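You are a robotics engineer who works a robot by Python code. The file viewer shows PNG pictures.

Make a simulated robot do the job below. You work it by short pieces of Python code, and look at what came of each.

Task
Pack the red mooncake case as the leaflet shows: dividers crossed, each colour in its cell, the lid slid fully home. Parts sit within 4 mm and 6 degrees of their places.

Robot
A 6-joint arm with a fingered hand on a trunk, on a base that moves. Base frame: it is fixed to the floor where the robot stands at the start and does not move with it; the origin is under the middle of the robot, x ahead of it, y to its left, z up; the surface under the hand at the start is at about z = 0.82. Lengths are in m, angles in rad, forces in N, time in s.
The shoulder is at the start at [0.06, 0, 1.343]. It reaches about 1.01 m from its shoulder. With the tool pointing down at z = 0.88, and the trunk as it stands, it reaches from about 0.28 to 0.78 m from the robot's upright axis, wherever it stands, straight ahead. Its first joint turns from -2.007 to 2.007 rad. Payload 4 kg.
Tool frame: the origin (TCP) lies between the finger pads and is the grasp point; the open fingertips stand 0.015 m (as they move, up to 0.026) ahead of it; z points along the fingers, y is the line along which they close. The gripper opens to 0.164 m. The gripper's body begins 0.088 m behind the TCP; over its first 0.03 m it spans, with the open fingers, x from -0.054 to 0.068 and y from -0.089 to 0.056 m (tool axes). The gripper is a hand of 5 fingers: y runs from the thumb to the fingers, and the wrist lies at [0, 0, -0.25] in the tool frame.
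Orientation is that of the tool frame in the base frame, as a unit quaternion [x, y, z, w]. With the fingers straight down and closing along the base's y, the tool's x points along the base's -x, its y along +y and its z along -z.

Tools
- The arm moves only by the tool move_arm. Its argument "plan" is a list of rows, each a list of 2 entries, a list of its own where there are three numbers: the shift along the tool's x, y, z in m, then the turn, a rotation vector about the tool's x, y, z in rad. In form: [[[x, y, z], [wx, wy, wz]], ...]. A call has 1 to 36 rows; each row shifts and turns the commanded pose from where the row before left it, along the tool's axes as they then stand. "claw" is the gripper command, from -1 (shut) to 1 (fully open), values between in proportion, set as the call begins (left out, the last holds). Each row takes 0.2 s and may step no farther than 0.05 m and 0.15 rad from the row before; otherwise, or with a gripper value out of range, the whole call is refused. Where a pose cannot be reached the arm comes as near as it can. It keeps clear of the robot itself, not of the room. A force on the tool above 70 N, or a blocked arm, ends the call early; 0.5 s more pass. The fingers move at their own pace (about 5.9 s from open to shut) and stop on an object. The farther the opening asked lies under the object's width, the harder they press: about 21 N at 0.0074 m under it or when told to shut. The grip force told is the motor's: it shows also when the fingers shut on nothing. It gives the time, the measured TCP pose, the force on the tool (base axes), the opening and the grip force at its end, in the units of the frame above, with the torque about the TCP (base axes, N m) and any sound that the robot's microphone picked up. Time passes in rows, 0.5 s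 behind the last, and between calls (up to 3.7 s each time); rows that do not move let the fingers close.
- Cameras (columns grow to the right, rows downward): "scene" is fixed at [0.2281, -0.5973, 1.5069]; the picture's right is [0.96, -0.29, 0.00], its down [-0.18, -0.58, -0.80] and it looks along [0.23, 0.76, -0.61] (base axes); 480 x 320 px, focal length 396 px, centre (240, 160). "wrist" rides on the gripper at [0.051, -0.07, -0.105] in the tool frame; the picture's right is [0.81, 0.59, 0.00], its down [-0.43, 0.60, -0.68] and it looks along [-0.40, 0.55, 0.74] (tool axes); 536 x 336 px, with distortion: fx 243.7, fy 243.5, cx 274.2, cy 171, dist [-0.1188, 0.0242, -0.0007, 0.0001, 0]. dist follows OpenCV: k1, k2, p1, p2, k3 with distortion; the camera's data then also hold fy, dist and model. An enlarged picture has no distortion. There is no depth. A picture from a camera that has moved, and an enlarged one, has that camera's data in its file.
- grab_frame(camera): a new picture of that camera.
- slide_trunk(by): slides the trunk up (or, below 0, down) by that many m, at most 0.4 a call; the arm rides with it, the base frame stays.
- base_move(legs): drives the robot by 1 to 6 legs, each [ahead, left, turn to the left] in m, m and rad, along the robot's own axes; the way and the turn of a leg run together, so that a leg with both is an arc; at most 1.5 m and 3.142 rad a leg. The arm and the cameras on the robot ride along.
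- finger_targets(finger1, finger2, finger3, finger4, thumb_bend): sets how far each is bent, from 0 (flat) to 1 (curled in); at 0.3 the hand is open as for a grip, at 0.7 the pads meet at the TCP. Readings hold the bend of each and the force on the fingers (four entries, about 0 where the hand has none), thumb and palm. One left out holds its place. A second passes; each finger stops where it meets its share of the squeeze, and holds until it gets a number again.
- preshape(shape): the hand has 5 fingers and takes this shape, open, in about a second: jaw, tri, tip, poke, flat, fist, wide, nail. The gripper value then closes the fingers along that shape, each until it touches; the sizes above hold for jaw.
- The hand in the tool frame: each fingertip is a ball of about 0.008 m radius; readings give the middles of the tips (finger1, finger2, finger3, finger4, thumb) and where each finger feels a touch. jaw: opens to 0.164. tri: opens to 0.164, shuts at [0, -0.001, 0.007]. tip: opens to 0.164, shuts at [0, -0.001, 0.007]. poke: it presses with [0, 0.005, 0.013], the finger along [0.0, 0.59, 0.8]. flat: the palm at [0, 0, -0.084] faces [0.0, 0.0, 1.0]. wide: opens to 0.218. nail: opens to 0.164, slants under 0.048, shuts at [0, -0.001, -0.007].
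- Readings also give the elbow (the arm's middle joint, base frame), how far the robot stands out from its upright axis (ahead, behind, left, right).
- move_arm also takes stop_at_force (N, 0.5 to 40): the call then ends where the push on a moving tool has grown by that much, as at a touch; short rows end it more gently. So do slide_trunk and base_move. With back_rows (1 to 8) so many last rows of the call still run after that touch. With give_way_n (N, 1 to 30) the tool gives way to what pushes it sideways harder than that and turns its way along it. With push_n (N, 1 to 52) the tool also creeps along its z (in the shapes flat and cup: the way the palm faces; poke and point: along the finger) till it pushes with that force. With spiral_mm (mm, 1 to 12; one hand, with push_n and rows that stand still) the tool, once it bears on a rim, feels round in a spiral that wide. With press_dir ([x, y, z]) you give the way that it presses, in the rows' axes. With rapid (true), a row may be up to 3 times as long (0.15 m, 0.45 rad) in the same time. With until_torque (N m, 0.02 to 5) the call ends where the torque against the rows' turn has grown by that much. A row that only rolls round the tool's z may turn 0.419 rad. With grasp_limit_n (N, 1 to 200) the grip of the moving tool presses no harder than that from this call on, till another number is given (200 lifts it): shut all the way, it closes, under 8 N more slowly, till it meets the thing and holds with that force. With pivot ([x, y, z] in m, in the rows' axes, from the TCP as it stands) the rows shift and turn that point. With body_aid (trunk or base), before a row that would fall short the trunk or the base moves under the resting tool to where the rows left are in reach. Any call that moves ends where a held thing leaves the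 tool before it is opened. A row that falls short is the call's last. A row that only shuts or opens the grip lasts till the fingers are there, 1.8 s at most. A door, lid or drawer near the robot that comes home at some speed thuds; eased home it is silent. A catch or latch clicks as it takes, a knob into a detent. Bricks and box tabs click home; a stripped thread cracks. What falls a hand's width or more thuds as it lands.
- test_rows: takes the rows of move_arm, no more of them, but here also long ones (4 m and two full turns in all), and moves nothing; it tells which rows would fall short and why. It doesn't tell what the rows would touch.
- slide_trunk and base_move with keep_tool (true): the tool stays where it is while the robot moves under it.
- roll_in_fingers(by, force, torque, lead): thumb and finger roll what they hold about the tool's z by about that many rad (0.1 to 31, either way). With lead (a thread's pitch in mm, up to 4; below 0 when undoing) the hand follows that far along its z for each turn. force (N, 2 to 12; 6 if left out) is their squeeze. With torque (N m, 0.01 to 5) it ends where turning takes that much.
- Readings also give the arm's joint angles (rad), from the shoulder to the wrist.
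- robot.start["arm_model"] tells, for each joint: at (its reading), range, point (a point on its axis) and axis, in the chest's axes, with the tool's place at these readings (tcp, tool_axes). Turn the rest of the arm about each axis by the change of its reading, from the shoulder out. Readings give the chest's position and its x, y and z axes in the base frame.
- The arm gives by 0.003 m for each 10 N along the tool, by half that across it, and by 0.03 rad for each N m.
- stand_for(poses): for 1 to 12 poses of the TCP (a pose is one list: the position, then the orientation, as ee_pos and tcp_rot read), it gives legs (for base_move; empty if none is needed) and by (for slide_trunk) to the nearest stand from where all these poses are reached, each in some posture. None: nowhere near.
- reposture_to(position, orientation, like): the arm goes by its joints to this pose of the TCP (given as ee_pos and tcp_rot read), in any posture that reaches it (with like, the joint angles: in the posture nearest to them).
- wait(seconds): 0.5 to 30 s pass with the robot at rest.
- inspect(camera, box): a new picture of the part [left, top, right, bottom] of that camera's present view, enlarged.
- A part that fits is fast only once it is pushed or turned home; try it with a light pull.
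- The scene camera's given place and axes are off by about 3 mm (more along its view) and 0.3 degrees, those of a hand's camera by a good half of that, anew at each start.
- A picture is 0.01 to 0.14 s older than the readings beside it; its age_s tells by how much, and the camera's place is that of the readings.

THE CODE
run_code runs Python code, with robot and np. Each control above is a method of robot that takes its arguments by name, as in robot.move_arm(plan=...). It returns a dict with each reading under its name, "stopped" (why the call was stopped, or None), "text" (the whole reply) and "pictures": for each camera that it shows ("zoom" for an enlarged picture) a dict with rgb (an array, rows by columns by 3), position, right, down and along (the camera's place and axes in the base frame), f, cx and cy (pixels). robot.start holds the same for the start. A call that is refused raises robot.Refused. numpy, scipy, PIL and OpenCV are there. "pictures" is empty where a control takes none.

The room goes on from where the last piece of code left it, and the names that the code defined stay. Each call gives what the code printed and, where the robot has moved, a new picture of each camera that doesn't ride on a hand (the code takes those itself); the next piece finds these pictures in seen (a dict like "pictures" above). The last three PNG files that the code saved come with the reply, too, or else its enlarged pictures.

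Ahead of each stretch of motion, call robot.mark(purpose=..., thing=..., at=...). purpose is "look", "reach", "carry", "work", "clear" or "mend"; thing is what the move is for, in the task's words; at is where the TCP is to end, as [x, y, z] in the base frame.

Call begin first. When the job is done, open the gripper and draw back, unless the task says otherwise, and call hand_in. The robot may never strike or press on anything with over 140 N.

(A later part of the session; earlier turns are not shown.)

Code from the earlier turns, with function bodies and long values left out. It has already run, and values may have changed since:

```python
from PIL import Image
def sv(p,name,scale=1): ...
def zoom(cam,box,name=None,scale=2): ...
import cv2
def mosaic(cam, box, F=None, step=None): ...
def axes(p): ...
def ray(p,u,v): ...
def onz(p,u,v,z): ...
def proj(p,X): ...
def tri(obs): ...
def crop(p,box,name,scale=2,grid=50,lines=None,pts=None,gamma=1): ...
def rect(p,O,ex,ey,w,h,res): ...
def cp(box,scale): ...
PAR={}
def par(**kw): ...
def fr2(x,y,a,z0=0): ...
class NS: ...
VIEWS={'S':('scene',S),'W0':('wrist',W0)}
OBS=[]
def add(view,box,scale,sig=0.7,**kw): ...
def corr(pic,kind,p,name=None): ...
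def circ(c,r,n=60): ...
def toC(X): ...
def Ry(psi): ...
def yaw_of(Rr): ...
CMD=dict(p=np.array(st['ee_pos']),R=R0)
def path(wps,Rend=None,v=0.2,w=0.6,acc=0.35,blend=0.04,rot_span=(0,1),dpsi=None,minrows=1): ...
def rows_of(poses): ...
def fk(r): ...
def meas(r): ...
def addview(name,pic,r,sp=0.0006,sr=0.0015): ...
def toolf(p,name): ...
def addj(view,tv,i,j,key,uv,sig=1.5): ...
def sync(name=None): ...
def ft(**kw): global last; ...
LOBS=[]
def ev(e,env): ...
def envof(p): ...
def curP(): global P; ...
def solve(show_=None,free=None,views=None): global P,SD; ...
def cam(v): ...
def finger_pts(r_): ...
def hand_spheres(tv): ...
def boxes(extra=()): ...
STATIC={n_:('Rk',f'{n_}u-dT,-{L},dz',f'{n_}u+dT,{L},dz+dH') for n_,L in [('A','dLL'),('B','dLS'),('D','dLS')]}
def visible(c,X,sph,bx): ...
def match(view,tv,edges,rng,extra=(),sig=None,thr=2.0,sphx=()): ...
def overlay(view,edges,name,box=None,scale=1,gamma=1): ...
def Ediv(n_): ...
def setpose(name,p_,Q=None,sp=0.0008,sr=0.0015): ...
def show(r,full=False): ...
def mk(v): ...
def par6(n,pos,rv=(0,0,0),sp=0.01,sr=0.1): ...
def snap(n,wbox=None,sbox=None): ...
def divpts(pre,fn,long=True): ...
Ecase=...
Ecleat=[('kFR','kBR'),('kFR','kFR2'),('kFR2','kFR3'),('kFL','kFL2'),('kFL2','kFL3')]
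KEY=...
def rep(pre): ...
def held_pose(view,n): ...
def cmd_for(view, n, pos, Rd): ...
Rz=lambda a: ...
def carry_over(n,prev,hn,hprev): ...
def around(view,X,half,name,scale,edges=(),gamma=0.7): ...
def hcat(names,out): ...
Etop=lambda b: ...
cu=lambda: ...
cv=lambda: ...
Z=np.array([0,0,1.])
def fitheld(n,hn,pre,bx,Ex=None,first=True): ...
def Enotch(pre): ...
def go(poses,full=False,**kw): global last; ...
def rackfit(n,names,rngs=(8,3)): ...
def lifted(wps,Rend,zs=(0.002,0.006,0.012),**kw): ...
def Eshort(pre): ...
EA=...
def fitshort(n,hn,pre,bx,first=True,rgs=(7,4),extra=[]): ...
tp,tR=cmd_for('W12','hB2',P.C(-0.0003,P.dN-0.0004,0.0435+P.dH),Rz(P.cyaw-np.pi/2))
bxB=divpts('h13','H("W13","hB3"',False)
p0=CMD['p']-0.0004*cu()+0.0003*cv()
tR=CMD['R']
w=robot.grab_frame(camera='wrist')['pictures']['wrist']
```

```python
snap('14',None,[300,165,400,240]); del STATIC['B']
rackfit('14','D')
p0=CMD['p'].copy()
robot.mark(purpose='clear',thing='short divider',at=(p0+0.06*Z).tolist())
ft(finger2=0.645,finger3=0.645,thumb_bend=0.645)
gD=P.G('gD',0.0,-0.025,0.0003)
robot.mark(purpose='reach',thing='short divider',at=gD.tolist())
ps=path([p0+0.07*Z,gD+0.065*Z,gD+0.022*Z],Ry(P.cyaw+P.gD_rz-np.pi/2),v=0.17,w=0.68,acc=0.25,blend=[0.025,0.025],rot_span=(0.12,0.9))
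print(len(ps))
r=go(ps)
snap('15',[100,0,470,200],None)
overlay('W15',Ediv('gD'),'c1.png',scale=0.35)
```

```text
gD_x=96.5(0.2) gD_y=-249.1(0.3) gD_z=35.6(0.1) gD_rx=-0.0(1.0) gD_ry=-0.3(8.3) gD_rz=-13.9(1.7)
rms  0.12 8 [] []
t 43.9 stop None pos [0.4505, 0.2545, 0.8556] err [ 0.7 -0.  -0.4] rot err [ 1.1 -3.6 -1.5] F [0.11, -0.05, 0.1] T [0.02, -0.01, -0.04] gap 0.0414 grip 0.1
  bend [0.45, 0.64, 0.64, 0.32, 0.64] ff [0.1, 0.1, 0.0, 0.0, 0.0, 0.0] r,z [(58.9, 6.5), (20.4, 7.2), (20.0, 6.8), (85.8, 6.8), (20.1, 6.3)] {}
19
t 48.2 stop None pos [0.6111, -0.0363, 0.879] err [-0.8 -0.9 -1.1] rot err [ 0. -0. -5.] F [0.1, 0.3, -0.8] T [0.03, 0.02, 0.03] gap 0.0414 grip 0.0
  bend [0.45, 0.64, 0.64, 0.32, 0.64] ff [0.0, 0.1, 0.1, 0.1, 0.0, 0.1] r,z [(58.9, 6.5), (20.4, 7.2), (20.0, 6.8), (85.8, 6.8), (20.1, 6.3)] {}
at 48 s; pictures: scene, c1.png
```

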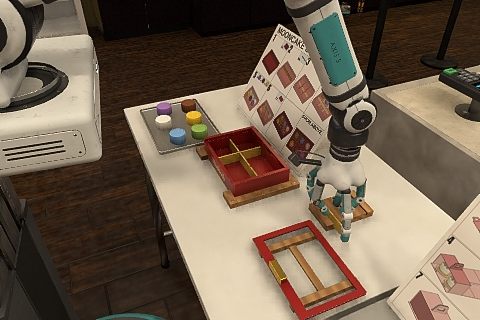

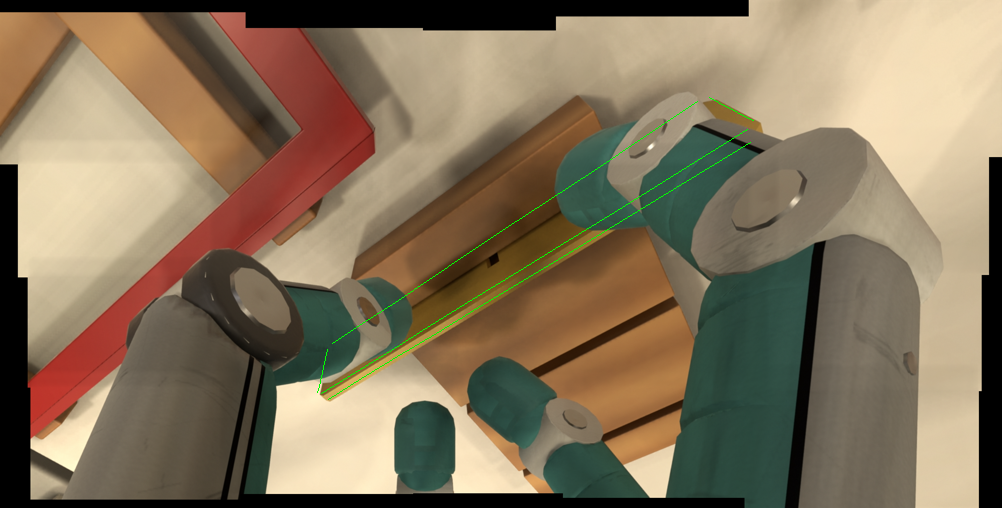

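```python
r=go(path([gD+0.0003*cu()],v=0.06,acc=0.12))
r=ft(finger2=0.72,finger3=0.72,thumb_bend=0.715)
assert r['finger forces'][4]>3
del STATIC['D']
def go_on(ps,**kw):
    # carries on only where the robot reports a loss but the fingers still feel the thing
    r=go(ps,**kw)
    if r['stopped'] and 'left the tool' in r['stopped']: CMD['p'],CMD['R']=0.5*CMD['p']+0.5*meas(last)[0],meas(last)[1]
    return r
p0=CMD['p'].copy(); hov=P.C(-0.0262-0.0045,-P.dN-0.001,0.050+P.dH)
robot.mark(purpose='carry',thing='short divider',at=P.C(-0.026,-P.dN,P.cf+P.dH).tolist())
ps=lifted([p0+0.072*Z,hov+0.03*Z,hov],Ry(P.cyaw-np.pi),v=0.15,w=0.65,acc=0.22,blend=[0.03,0.02],rot_span=(0.08,0.88))
r=go_on(ps)
if not r['stopped']:
    snap('16',[40,0,500,230],[195,115,305,205]); carry_over('16','13','hD','hB3'); bxD=divpts('h16','H("W16","hD"',False)
    P.hD_x=0.0262; P.hD_ry=0; P.hD_rz=0; P.hD_z=0; curP()
    overlay('W16',Ecase+EA+Eshort('h16'),'c1.png',scale=0.4,gamma=.8)
    overlay('S16',Eshort('h16'),'c2.png',box=[50,80,550,440],scale=2.2,gamma=.8)
```

```text
t 49.4 stop None pos [0.6119, -0.0374, 0.8584] err [-0.3 -2.   0.3] rot err [ 0. -0. -5.] F [1.0, -0.1, -0.5] T [0.0, -0.01, 0.03] gap 0.0414 grip 0.1
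  bend [0.45, 0.64, 0.64, 0.32, 0.64] ff [0.0, 0.1, 0.0, 0.0, 0.0, 0.0] r,z [(58.9, 6.5), (20.4, 7.2), (20.0, 6.8), (85.8, 6.8), (20.1, 6.3)] {}
t 50.7 stop None pos [0.6117, -0.0374, 0.8588] err [-0.5 -2.   0.7] rot err [ 0. -0. -5.] F [-0.25, -0.26, 0.13] T [0.0, 0.03, -0.02] gap 0.0425 grip 8.6
  bend [0.45, 0.69, 0.69, 0.32, 0.7] ff [0.1, 5.0, 5.2, 0.0, 5.7, 0.0] r,z [(58.9, 6.5), (10.6, 7.2), (10.4, 7.3), (85.8, 6.8), (7.3, 7.5)] {'touch': [None, [0.0037, 0.0035, 0.0067], [-0.0034, 0.0036, 0.0066], None, [-0.0002, -0.002, 0.0067]]}
t 51.6 stop stopped in row 2: the held thing left the tool; the commanded pose is now the measured one pos [0.6123, -0.0374, 0.8643] err [ 0.1 -2.  -0. ] rot err [ 0. -0. -5.] F [0.3, -0.5, -1.1] T [-0.01, -0.01, -0.03] gap 0.0426 grip 10.8
  bend [0.45, 0.69, 0.69, 0.32, 0.71] ff [0.1, 6.6, 7.2, 0.0, 7.6, 0.0] r,z [(58.9, 6.5), (9.6, 7.0), (8.8, 5.3), (85.8, 6.8), (7.4, 5.5)] {'touch': [None, [0.0041, 0.004, 0.007], [-0.0031, 0.0036, 0.0057], None, [0.0002, -0.0019, 0.0064]]}
at 52 s; pictures: scene
```

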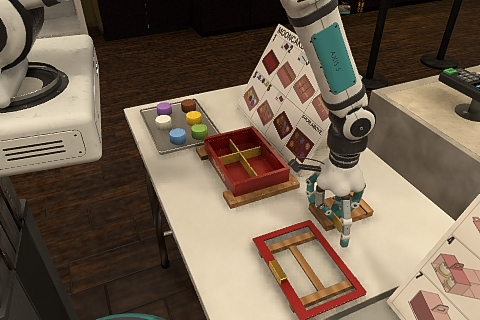

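```python
z=zoom('wrist',[120,10,460,210],'a.png',2); z=zoom('scene',[300,170,390,250],'b.png',2)
```

```text
at 52 s; pictures: a.png, b.png
```

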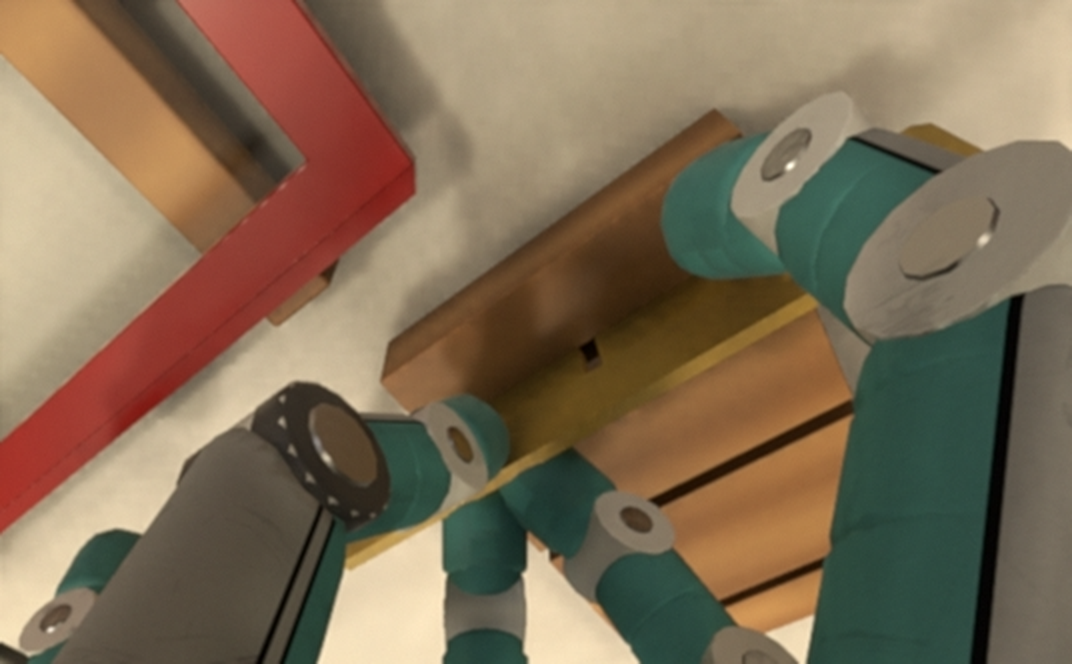

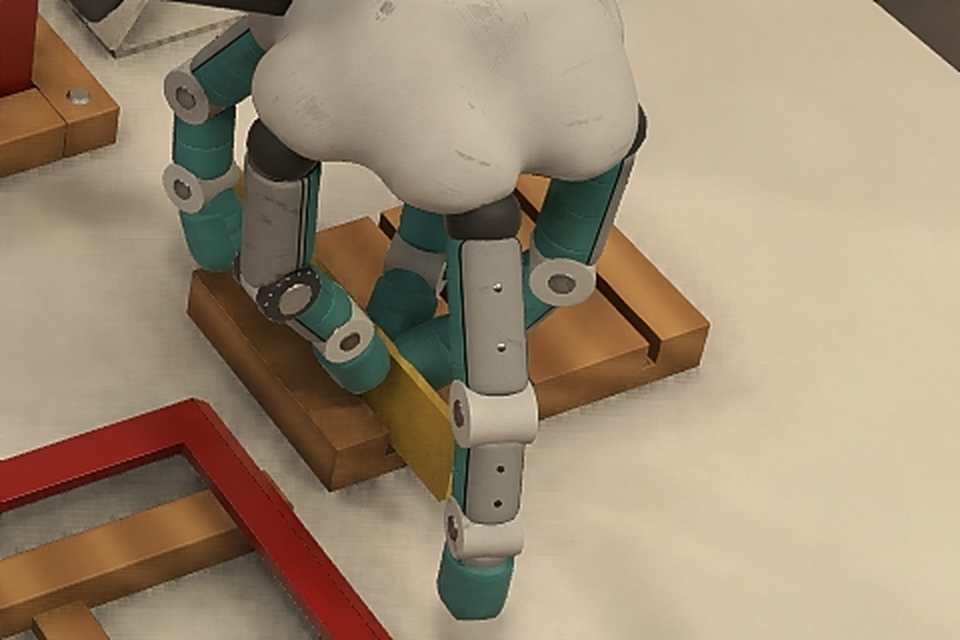

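```python
Sx=mosaic('scene',[300,165,400,240]); a=VIEWS['S14'][1]['rgb']; b=Sx['rgb']
g=lambda x:cv2.cvtColor(x,cv2.COLOR_RGB2GRAY)
Image.fromarray(np.dstack([g(a),g(b),g(b)])[130:450,30:480]).resize((1125,800),Image.BICUBIC).save('a.png')
```

```text
at 52 s; pictures: a.png
```

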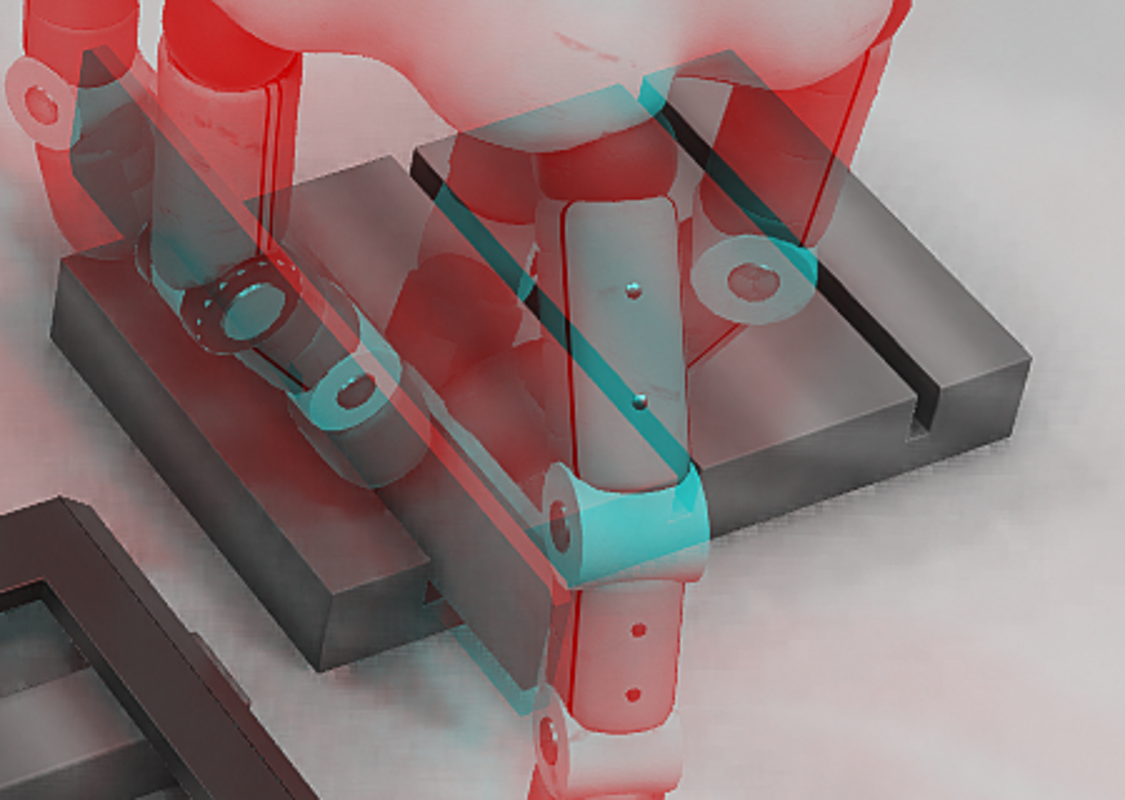

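```python
ps=lifted([p0+0.072*Z,hov+0.03*Z,hov],Ry(P.cyaw-np.pi),zs=(0.003,0.008),v=0.15,w=0.65,acc=0.22,blend=[0.03,0.02],rot_span=(0.08,0.88))
r=go_on(ps)
def look16():
    global bxD
    snap('16',[40,0,500,230],[195,115,305,205]); carry_over('16','13','hD','hB3'); bxD=divpts('h16','H("W16","hD"',False)
    P.hD_x=0.0262; P.hD_ry=0; P.hD_rz=0; P.hD_z=0; curP()
    overlay('W16',Ecase+EA+Eshort('h16'),'c1.png',scale=0.4,gamma=.8)
    overlay('S16',Eshort('h16'),'c2.png',box=[50,80,550,440],scale=2.2,gamma=.8)
if not r['stopped']: look16()
```

```text
t 52.7 stop stopped in row 4: the held thing left the tool; the commanded pose is now the measured one pos [0.6113, -0.039, 0.8807] err [-0.6 -2.7 -0. ] rot err [-0.3  0.2 -0.6] F [0.1, 0.2, -0.3] T [0.01, -0.04, 0.04] gap 0.0424 grip 6.9
  bend [0.45, 0.69, 0.7, 0.32, 0.68] ff [0.0, 4.9, 4.9, 0.0, 5.0, 0.0] r,z [(58.9, 6.5), (10.4, 6.9), (8.8, 5.3), (85.8, 6.8), (7.5, 4.9)] {'touch': [None, [0.0037, 0.0039, 0.0066], [-0.0031, 0.0039, 0.0056], None, [0.0001, -0.0014, 0.0063]]}
at 53 s; pictures: scene
```

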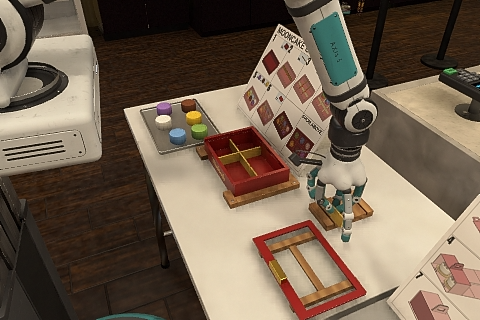

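```python
z=zoom('wrist',[120,10,460,210],'a.png',2); z=zoom('scene',[300,160,390,240],'b.png',1.5)
```

```text
at 53 s; pictures: a.png, b.png
```

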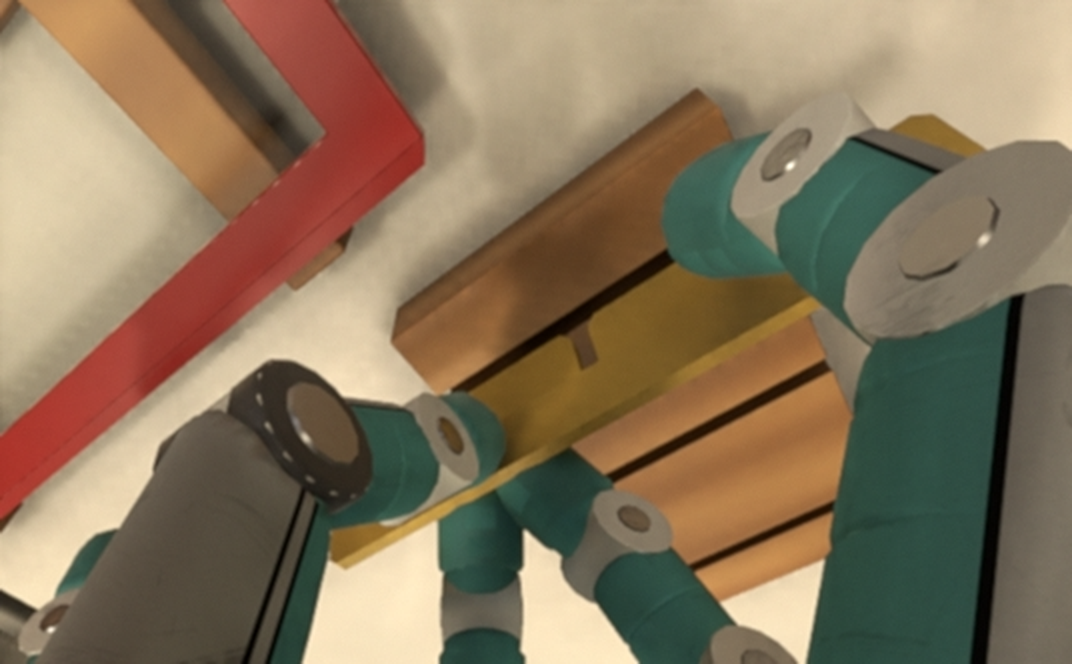

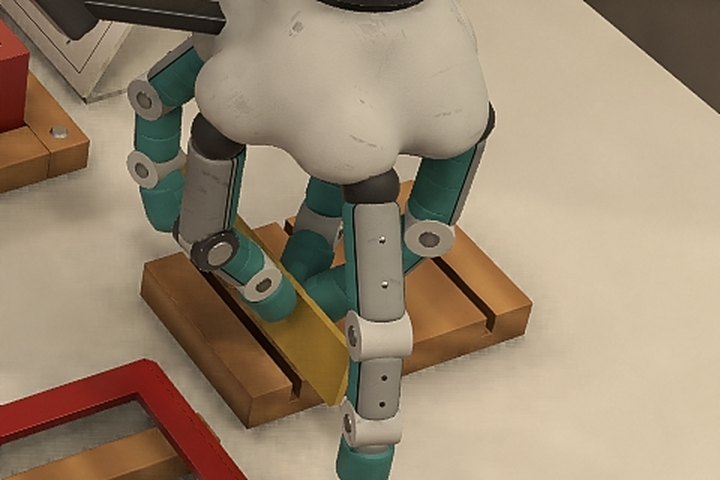

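```python
zw=zoom('wrist',[120,10,460,210]); snap('15b',[100,0,470,200],[300,160,390,240]); VIEWS['W15z']=('wrist',None); del VIEWS['W15z']
Wm=VIEWS['W15b'][1]
conv=lambda X,Y:(Wm['cx']+Wm['f']*((X+.5)/2-.5-zw['cx'])/zw['f'],Wm['cy']+Wm['f']*((Y+.5)/2-.5-zw['cy'])/zw['f'])
par6('hD0',[0.027,0.0,0.001],sp=(.003,.002,.002)); bx=divpts('h15','H("W15b","hD0"',False)
for k,q in dict(h15Leb=(933,114),h15Lb=(910,116),h15NLb=(598,361),h15NRb=(581,370),h15NRt=(556,336),h15NLt=(592,316),h15Rt2=(345,569)).items(): OBS.append(('W15b',k,conv(*q),5))
solve(False,free=['hD0_'],views=['W15b'])
for rg in (8,4):
    match('W15b','W15b',[e for e in Eshort('h15') if 'b2' not in e[0]+e[1]]+[('lBL','lFL'),('wFL','wBL'),('wBL','wBR')],rg,[bx]); match('S15b','W15b',[('h15NRt','h15Rb'),('h15Lt2','h15Rt2')],rg,[bx])
    solve(['hD0_','W15b_'],free=['hD0_','W15b_'],views=['W15b','S15b'])
tp,tR=cmd_for('W15b','hD0',P.C(-0.004,-P.dN,0.050+P.dH),Rz(P.cyaw-np.pi/2)); print(toC(tp),(tR*Ry(P.cyaw-np.pi).inv()).as_rotvec())
ps=path([p0+0.072*Z,tp+0.03*Z,tp],tR,v=0.15,w=0.65,acc=0.22,blend=[0.03,0.02],rot_span=(0.05,0.88))
print(robot.test_rows(plan=rows_of(ps))['text'])
```

```text
W15b_x=0.4(0.3) W15b_y=-0.1(0.2) W15b_z=0.2(0.4) W15b_rx=-0.2(1.5) W15b_ry=-0.4(1.5) W15b_rz=1.5(1.1) hD0_x=26.9(0.4) hD0_y=-0.1(0.3) hD0_z=-0.5(0.5) hD0_rx=129.8(5.5) hD0_ry=-16.6(9.9) hD0_rz=15.9(7.0)
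rms 0.61 0.86 18 [] []
W15b_x=0.7(0.3) W15b_y=-0.0(0.2) W15b_z=0.1(0.4) W15b_rx=-0.2(1.5) W15b_ry=-0.3(1.5) W15b_rz=1.7(1.2) hD0_x=26.8(0.4) hD0_y=-0.0(0.3) hD0_z=-0.4(0.5) hD0_rx=130.5(5.4) hD0_ry=-14.7(9.8) hD0_rz=15.4(7.0)
rms 0.59 0.32 18 [] []
[-0.0316 -0.0351  0.0772] [-0.1275 -0.0307  0.0137]
every row is in reach
fingertips at the last pose, as now bent (base frame): [[0.51, 0.211, 0.891], [0.464, 0.179, 0.893], [0.452, 0.177, 0.894], [0.373, 0.199, 0.888], [0.456, 0.193, 0.893]]
at 53 s; pictures: scene, 559_zoom.png, 560_zoom.png, 561_zoom.png
```

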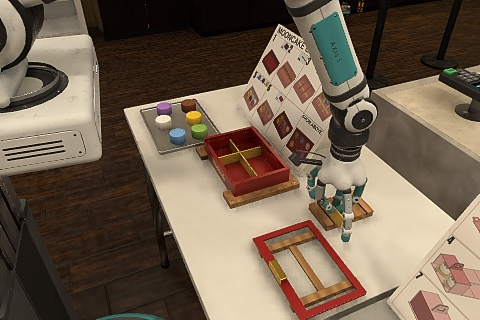

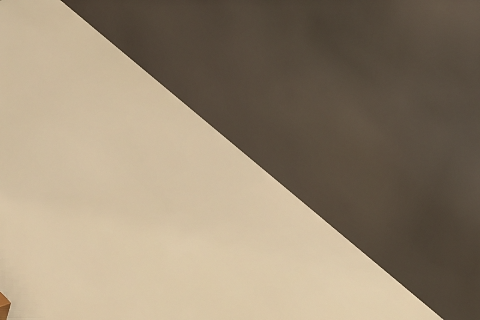

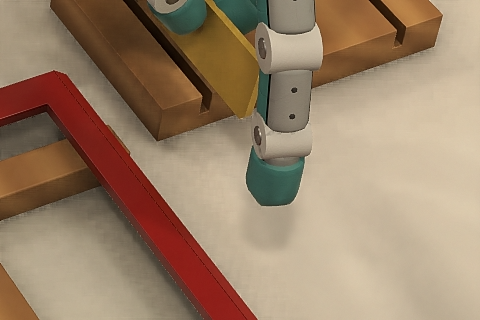

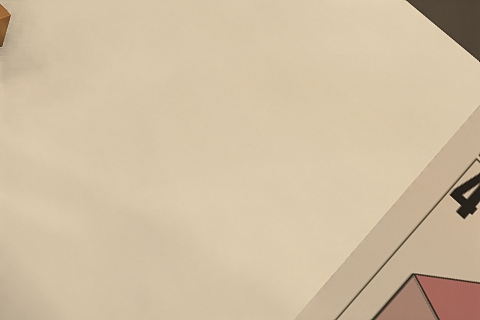

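```python
r=go_on(ps)
if not r['stopped']:
    snap('16',[40,0,500,230],[195,115,305,205]); carry_over('16','13','hD','hD0'); bxD=divpts('h16','H("W16","hD"',False)
    overlay('W16',Ecase+EA+Eshort('h16'),'c1.png',scale=0.4,gamma=.8)
    overlay('S16',Eshort('h16'),'c2.png',box=[50,80,550,440],scale=2.2,gamma=.8)
```

```text
t 54.0 stop stopped in row 5: the held thing left the tool; the commanded pose is now the measured one pos [0.5953, -0.0094, 0.9293] err [ 1.2  0.3 -0.5] rot err [ 4.9  4.9 91.3] F [0.6, -0.3, 0.4] T [0.0, -0.02, -0.03] gap 0.0428 grip 10.2
  bend [0.45, 0.69, 0.69, 0.32, 0.71] ff [0.0, 6.1, 6.2, 0.1, 7.0, 0.0] r,z [(58.9, 6.5), (9.9, 6.8), (10.1, 7.6), (85.8, 6.8), (6.8, 6.0)] {'touch': [None, [0.0034, 0.0042, 0.007], [-0.0045, 0.0041, 0.0066], None, [-0.0002, -0.0007, 0.0059]]}
at 54 s; pictures: scene
```

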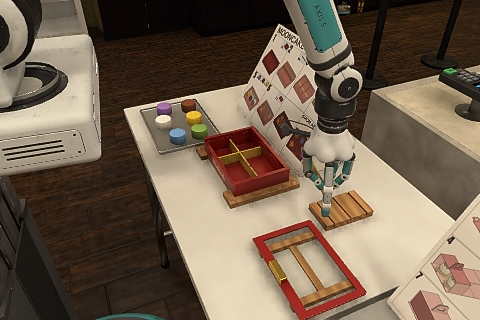

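```python
robot.mark(purpose='mend',thing='short divider',at=CMD['p'].tolist())
ft(thumb_bend=0.725)
snap('15c',[100,0,470,200],None)
carry_over('15c','15b','hD1','hD0'); bx=divpts('h15c','H("W15c","hD1"',False)
PAR['hD1_x']=(P.hD0_x,.0005);PAR['hD1_z']=(P.hD0_z,.001);PAR['hD1_ry']=(P.hD0_ry,.02);PAR['hD1_rz']=(P.hD0_rz,.02)
for rg in (16,8,4):
    match('W15c','W15c',[e for e in Eshort('h15c') if 'b2' not in e[0]+e[1] and (rg<10 or e[0]!='h15cLt')],rg,[bx])
    solve(['hD1_'],free=['hD1_'],views=['W15c'])
overlay('W15c',Eshort('h15c'),'c1.png',scale=0.35)
```

```text
t 55.0 stop None pos [0.5946, -0.0093, 0.9293] err [ 0.1  0.1 -0.6] rot err [2.8 5.8 4.1] F [-0.25, 0.17, -0.18] T [0.0, -0.01, 0.01] gap 0.0429 grip 13.6
  bend [0.45, 0.69, 0.69, 0.32, 0.68] ff [0.0, 8.7, 9.1, 0.1, 9.6, 0.1] r,z [(58.9, 6.5), (9.9, 6.8), (10.4, 6.4), (85.8, 6.8), (5.7, 3.6)] {'touch': [None, [0.0025, 0.0054, 0.0057], [-0.0026, 0.0054, 0.006], None, [0.0005, -0.0013, 0.0053]]}
hD1_x=26.8(0.5) hD1_y=-0.9(0.7) hD1_z=-0.3(1.0) hD1_rx=89.4(9.4) hD1_ry=-21.1(16.3) hD1_rz=4.6(11.5)
rms  0.06 6 [] []
hD1_x=26.8(0.5) hD1_y=-0.9(0.7) hD1_z=-0.3(1.0) hD1_rx=89.4(9.4) hD1_ry=-21.0(16.3) hD1_rz=4.6(11.5)
rms  0.06 6 [] []
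hD1_x=26.8(0.5) hD1_y=-0.9(0.7) hD1_z=-0.3(1.0) hD1_rx=89.4(9.4) hD1_ry=-21.0(16.3) hD1_rz=4.6(11.5)
rms  0.06 6 [] []
at 55 s; pictures: scene, c1.png
```

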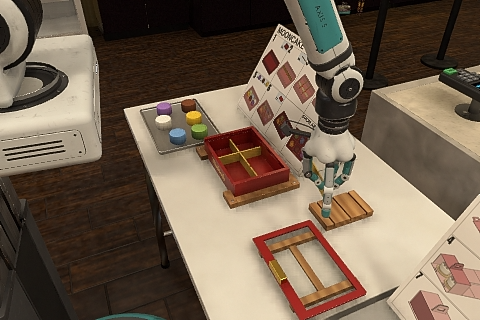

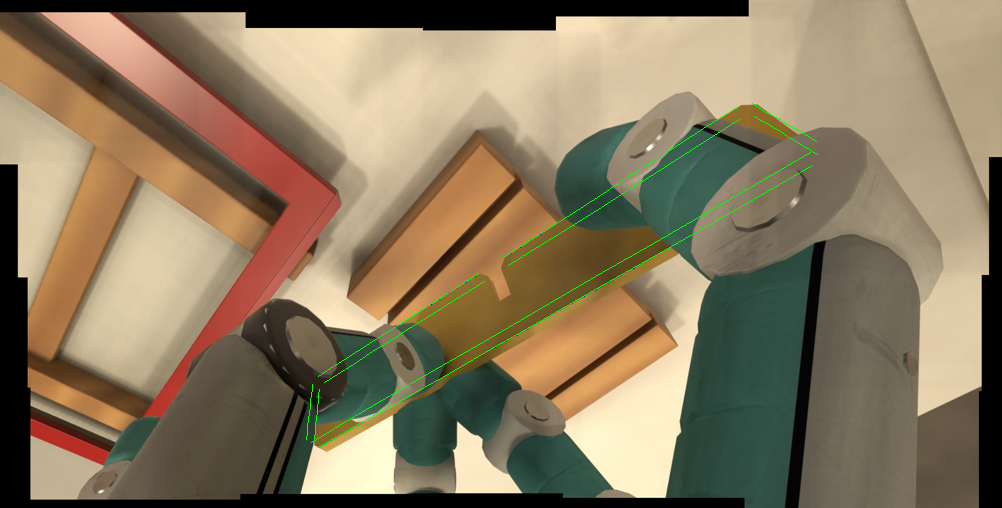

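```python
LOBS[:]=[o for o in LOBS if o[0]!='W15c']
add('W15c',[0,0],0.35,sig=4,h15cRt2=(327,451),h15cNLb=(511,293),h15cLeb=(756,104),h15cNRt=(480,274))
solve(False,free=['hD1_'],views=['W15c'])
for rg in (8,4):
    match('W15c','W15c',[e for e in Eshort('h15c') if 'b2' not in e[0]+e[1]],rg,[bx]); solve(['hD1_'],free=['hD1_'],views=['W15c'])
tp,tR=cmd_for('W15c','hD1',P.C(-0.004,-P.dN,0.050+P.dH),Rz(P.cyaw-np.pi/2)); print(toC(tp),(tR*Ry(P.cyaw-np.pi).inv()).as_rotvec())
ps=path([tp+0.03*Z,tp],tR,v=0.15,w=0.65,acc=0.22,blend=0.02,rot_span=(0.0,0.88))
assert abs(P.hD1_rx)<0.3 and robot.test_rows(plan=rows_of(ps))['text'].startswith('every')
robot.mark(purpose='carry',thing='short divider',at=P.C(-0.027,-P.dN,P.cf+P.dH).tolist())
r=go_on(ps)
if not r['stopped']:
    snap('16',[40,0,500,230],[195,115,305,205]); carry_over('16','13','hD','hD1'); bxD=divpts('h16','H("W16","hD"',False)
    overlay('W16',Ecase+EA+Eshort('h16'),'c1.png',scale=0.4,gamma=.8)
    overlay('S16',Eshort('h16'),'c2.png',box=[50,80,550,440],scale=2.2,gamma=.8)
```

```text
hD1_x=27.3(0.3) hD1_y=2.0(0.3) hD1_z=-0.1(0.4) hD1_rx=200.5(5.9) hD1_ry=-20.0(7.5) hD1_rz=6.4(5.9)
rms 0.49 0.2 8 [] []
hD1_x=27.3(0.3) hD1_y=2.0(0.3) hD1_z=-0.1(0.4) hD1_rx=200.5(5.9) hD1_ry=-20.0(7.5) hD1_rz=6.4(5.9)
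rms 0.49 0.2 8 [] []
[-0.0321 -0.0329  0.0769] [-0.2013 -0.0431  0.001 ]
t 58.2 stop None pos [0.4558, 0.1893, 0.8987] err [ 0.5  0.9 -0.4] rot err [-0.9  1.   3.5] F [-0.1, 0.7, -1.1] T [-0.01, 0.01, 0.02] gap 0.0429 grip 13.9
  bend [0.45, 0.69, 0.69, 0.32, 0.68] ff [0.0, 8.7, 9.3, 0.0, 9.5, 0.0] r,z [(58.9, 6.5), (9.9, 6.8), (10.4, 6.4), (85.8, 6.8), (5.7, 3.6)] {'touch': [None, [0.0032, 0.0055, 0.0061], [-0.0032, 0.0051, 0.0069], None, [0.0005, -0.0006, 0.005]]}
at 58 s; pictures: scene, c1.png, c2.png
```

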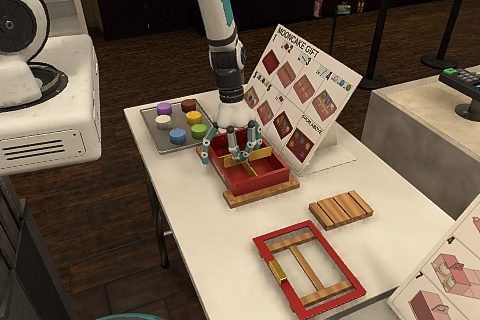

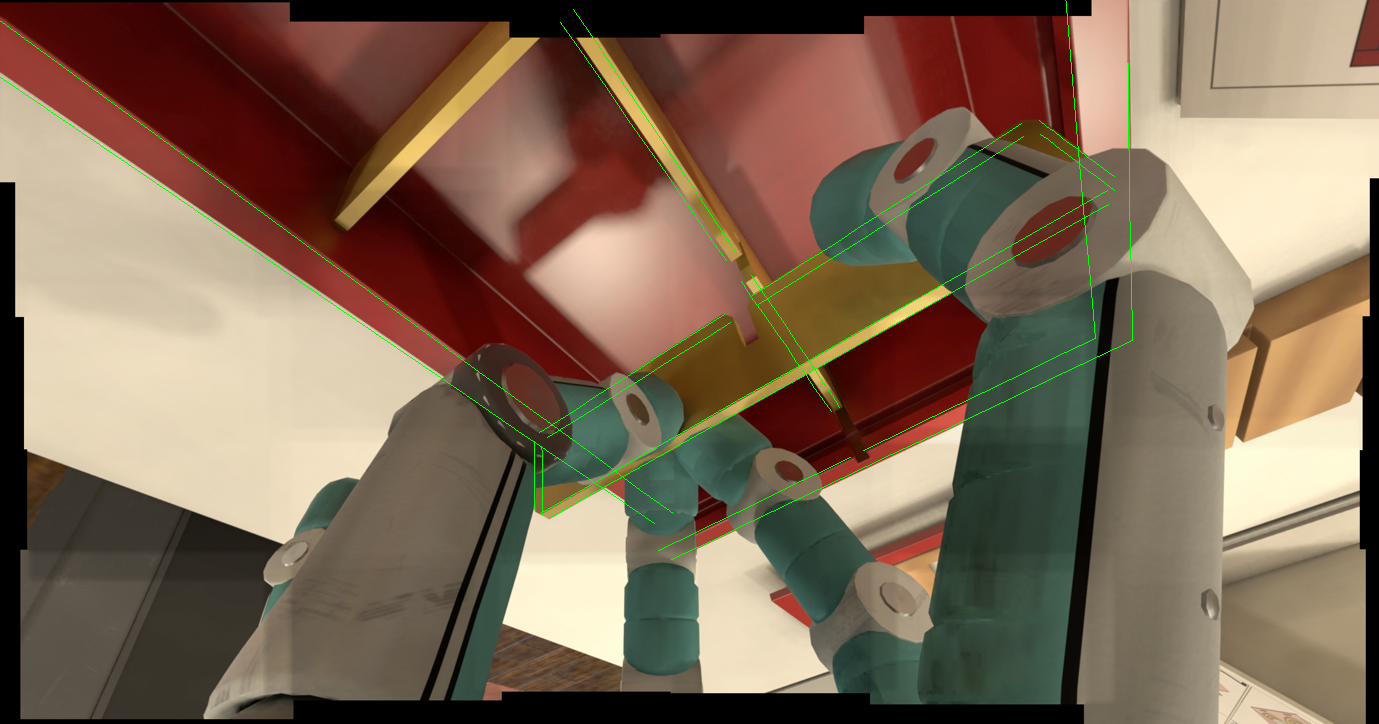

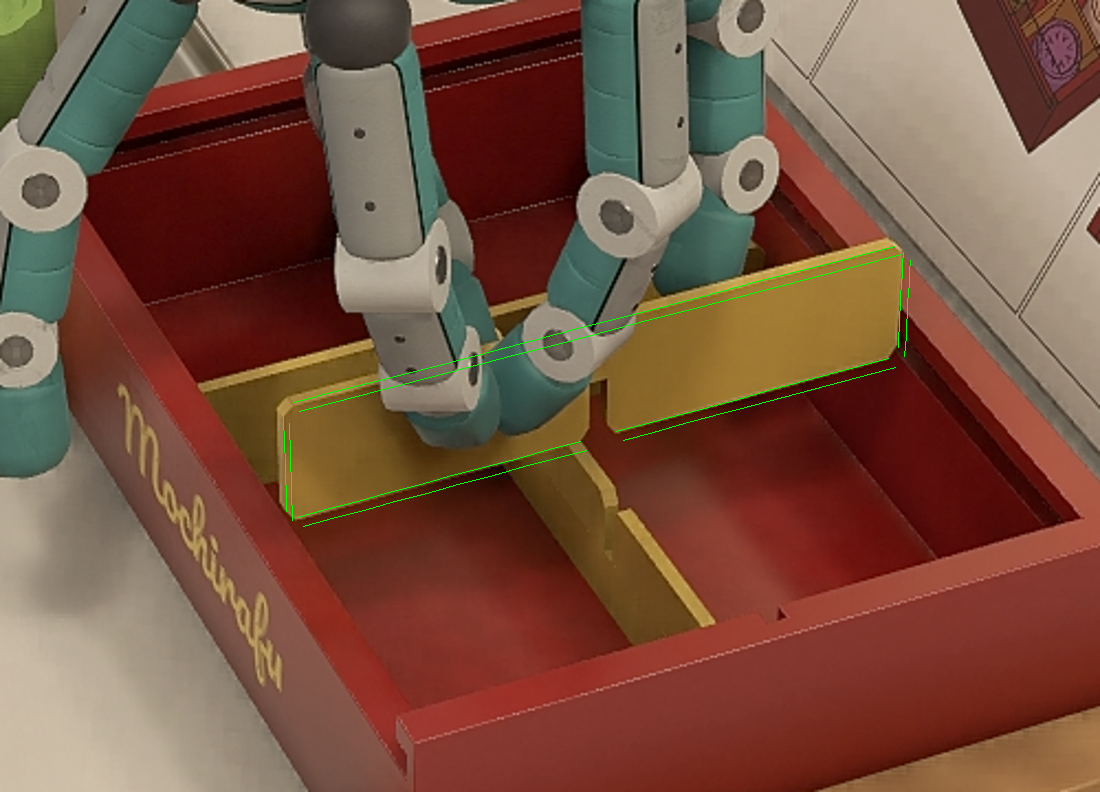

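```python
add('W16',[0,0],0.4,sig=4,sR2d=(870,458),h16Leb=(1039,120),h16Rt2=(549,519),h16NLb=(758,341),gANRlt=(727,259),gANRlt2=(740,251))
add('S16',[50,80],2.2,sig=1,h16Rb2=(294,521),h16Lb2=(889,360),h16Ret2=(283,412),h16Let2=(904,250),h16NLt2=(615,433))
fitshort('16','hD','h16',bxD,True,(10,6,4))
solve(['gA_','W16_','hD_'],free=['gA_','W16_','hD_'],views=['W16','S16','S11a']); rep('h16'); rep('gA')
tp,tR=cmd_for('W16','hD',P.C(-0.0004,-P.dN+P.gA_y,0.0445+P.dH),Rz(P.cyaw-np.pi/2)); print(tp-CMD['p'])
assert np.linalg.norm(tp-CMD['p'])<0.012
r=go(path([tp+0.002*Z,tp],tR,v=0.02,w=0.2,acc=0.08,blend=.002),stop_at_force=3)
snap('17',[40,0,500,230],[195,115,305,205]); carry_over('17','16','hD3','hD'); bxD=divpts('h17','H("W17","hD3"',False)
fitshort('17','hD3','h17',bxD,False,(12,7,4))
overlay('W17',Ecase+EA+Eshort('h17'),'c1.png',scale=0.3,gamma=.8)
overlay('S17',Eshort('h17'),'c2.png',box=[50,80,550,440],scale=1.8,gamma=.8)
```

```text
W16_x=0.1(0.2) W16_y=1.1(0.3) W16_z=-0.5(0.1) W16_rx=0.3(1.2) W16_ry=-4.5(1.5) W16_rz=-2.0(0.8) hD_x=27.2(0.1) hD_y=1.6(0.1) hD_z=-0.7(0.2) hD_rx=210.2(5.0) hD_ry=-19.7(2.3) hD_rz=4.6(2.2)
rms 1.09 0.75 42 [] []
{'Lb': [60.4, -33.0, 50.1], 'Rb': [-69.2, -32.7, 49.7], 'Lt': [60.3, -33.2, 78.1], 'Rt': [-69.3, -32.8, 77.7]}
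gA_x=-0.3(0.1) gA_y=0.0(0.2) gA_z=33.5(0.2) gA_rx=1.6(3.2) gA_ry=4.3(8.9) gA_rz=0.2(1.3) W16_x=0.5(0.3) W16_y=1.2(0.3) W16_z=-0.6(0.1) W16_rx=-0.0(1.2) W16_ry=-2.0(1.5) W16_rz=-1.3(1.2) hD_x=27.0(0.1) hD_y=1.6(0.1) hD_z=-0.8(0.2) hD_rx=209.8(5.0) hD_ry=-18.2(2.3) hD_rz=4.0(2.2)
rms 0.75 0.79 46 [] []
{'Lb': [60.5, -32.9, 49.9], 'Rb': [-69.1, -32.8, 49.7], 'Lt': [60.4, -33.0, 77.9], 'Rt': [-69.2, -32.9, 77.7]}
{'Lb': [-0.4, 103.4, 5.7], 'Rb': [-0.4, -103.2, 5.3], 'Lt': [-0.3, 103.3, 33.7], 'Rt': [-0.3, -103.3, 33.3]}
[ 0.0042 -0.0011 -0.0053]
t 59.4 stop None pos [0.4606, 0.1864, 0.8943] err [ 1.2 -0.9  0.5] rot err [3.4 1.7 2.2] F [0.2, 0.3, 0.6] T [0.02, 0.02, -0.01] gap 0.0429 grip 13.9
  bend [0.45, 0.69, 0.69, 0.32, 0.68] ff [0.0, 8.7, 9.2, 0.0, 9.6, 0.0] r,z [(58.9, 6.5), (9.9, 6.8), (10.4, 6.4), (85.8, 6.8), (5.7, 3.6)] {'touch': [None, [0.0033, 0.0046, 0.0059], [-0.0033, 0.0048, 0.006], None, [-0.0002, -0.001, 0.0047]]}
W17_x=1.1(0.2) W17_y=0.0(0.4) W17_z=-0.8(0.1) W17_rx=-0.7(1.2) W17_ry=-0.7(1.2) W17_rz=-1.0(0.8) hD3_x=26.9(0.2) hD3_y=1.7(0.2) hD3_z=-0.5(0.2) hD3_rx=214.3(5.4) hD3_ry=-17.2(2.5) hD3_rz=2.5(2.5)
rms  0.36 40 [] []
{'Lb': [64.6, -35.8, 44.2], 'Rb': [-65.0, -35.9, 44.3], 'Lt': [64.6, -36.0, 72.2], 'Rt': [-65.0, -36.1, 72.3]}
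at 59 s; pictures: scene, c1.png, c2.png
```

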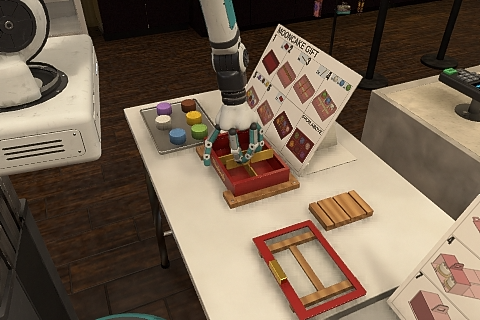

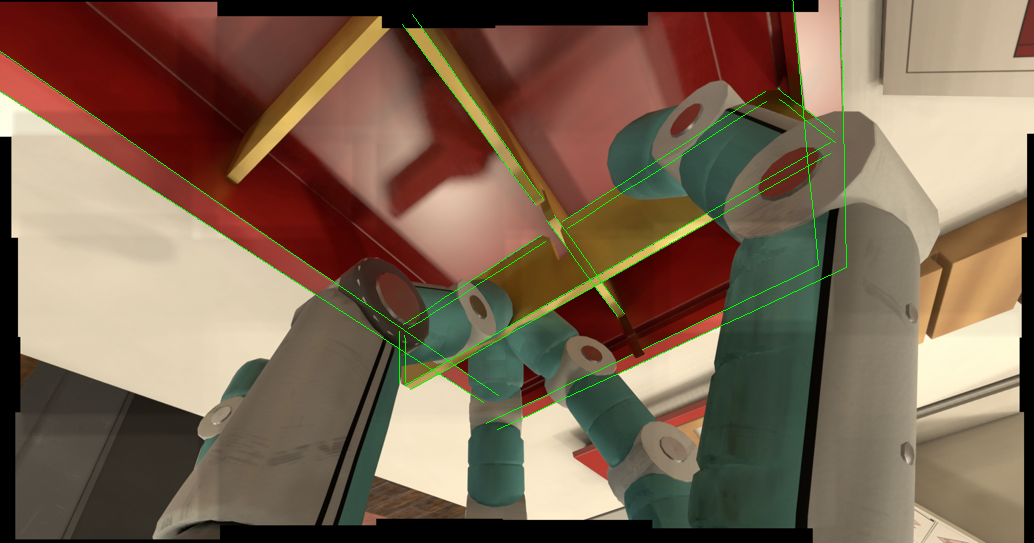

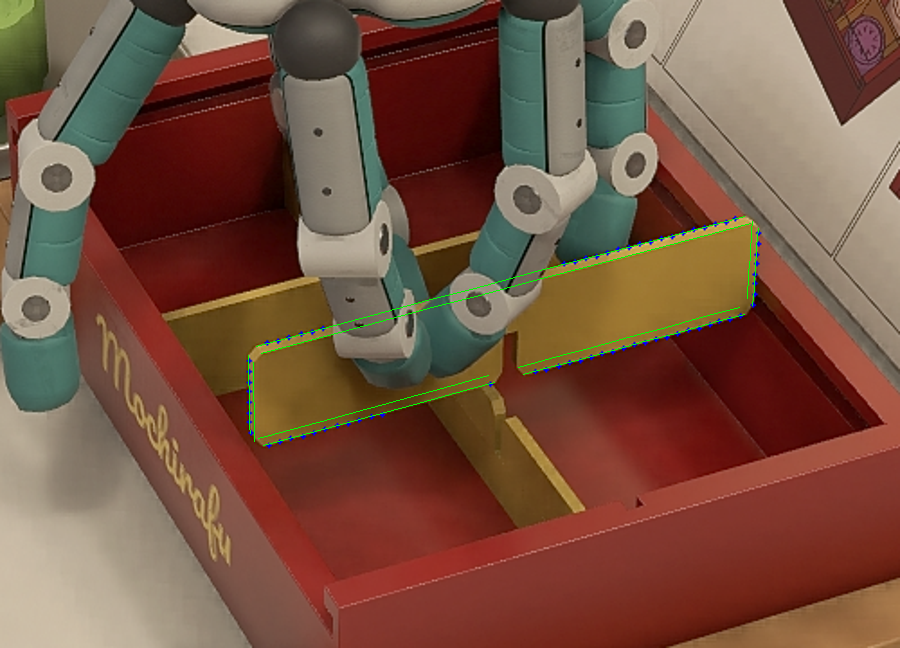

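```python
p0=CMD['p']+0.0012*cv(); tR=CMD['R']
r=go([(p0-d*1e-3*Z,tR) for d in (0.7,2,4,6.5,9,11,13,15,17,20,24,28,32,35,37,38.5,40,41.5)],stop_at_force=4)
print(p0-CMD['p'])
w=robot.grab_frame(camera='wrist')['pictures']['wrist']; sv(w,'w.png',1.6); z=zoom('scene',[205,125,305,195],'b.png',1.6)
```

```text
t 63.8 stop stopped in row 18: the force on the tool changed by as much as was asked; the commanded pose now lies on the row's line, as far along as the tool got pos [0.4603, 0.188, 0.8544] err [ 1.  -0.5 -0.3] rot err [3.4 1.7 2.2] F [-0.4, 0.4, 0.8] T [0.03, -0.01, -0.01] gap 0.0428 grip 15.7
  bend [0.45, 0.69, 0.69, 0.32, 0.68] ff [0.0, 9.6, 10.2, 0.0, 10.6, 0.1] r,z [(58.9, 6.5), (9.9, 6.4), (10.4, 6.4), (85.8, 6.8), (5.7, 3.6)] {'touch': [None, [0.0038, 0.0044, 0.0061], [-0.0026, 0.0043, 0.0056], None, [-0.0001, -0.0011, 0.005]]}
[0.     0.     0.0391]
at 64 s; pictures: scene, w.png, b.png
```

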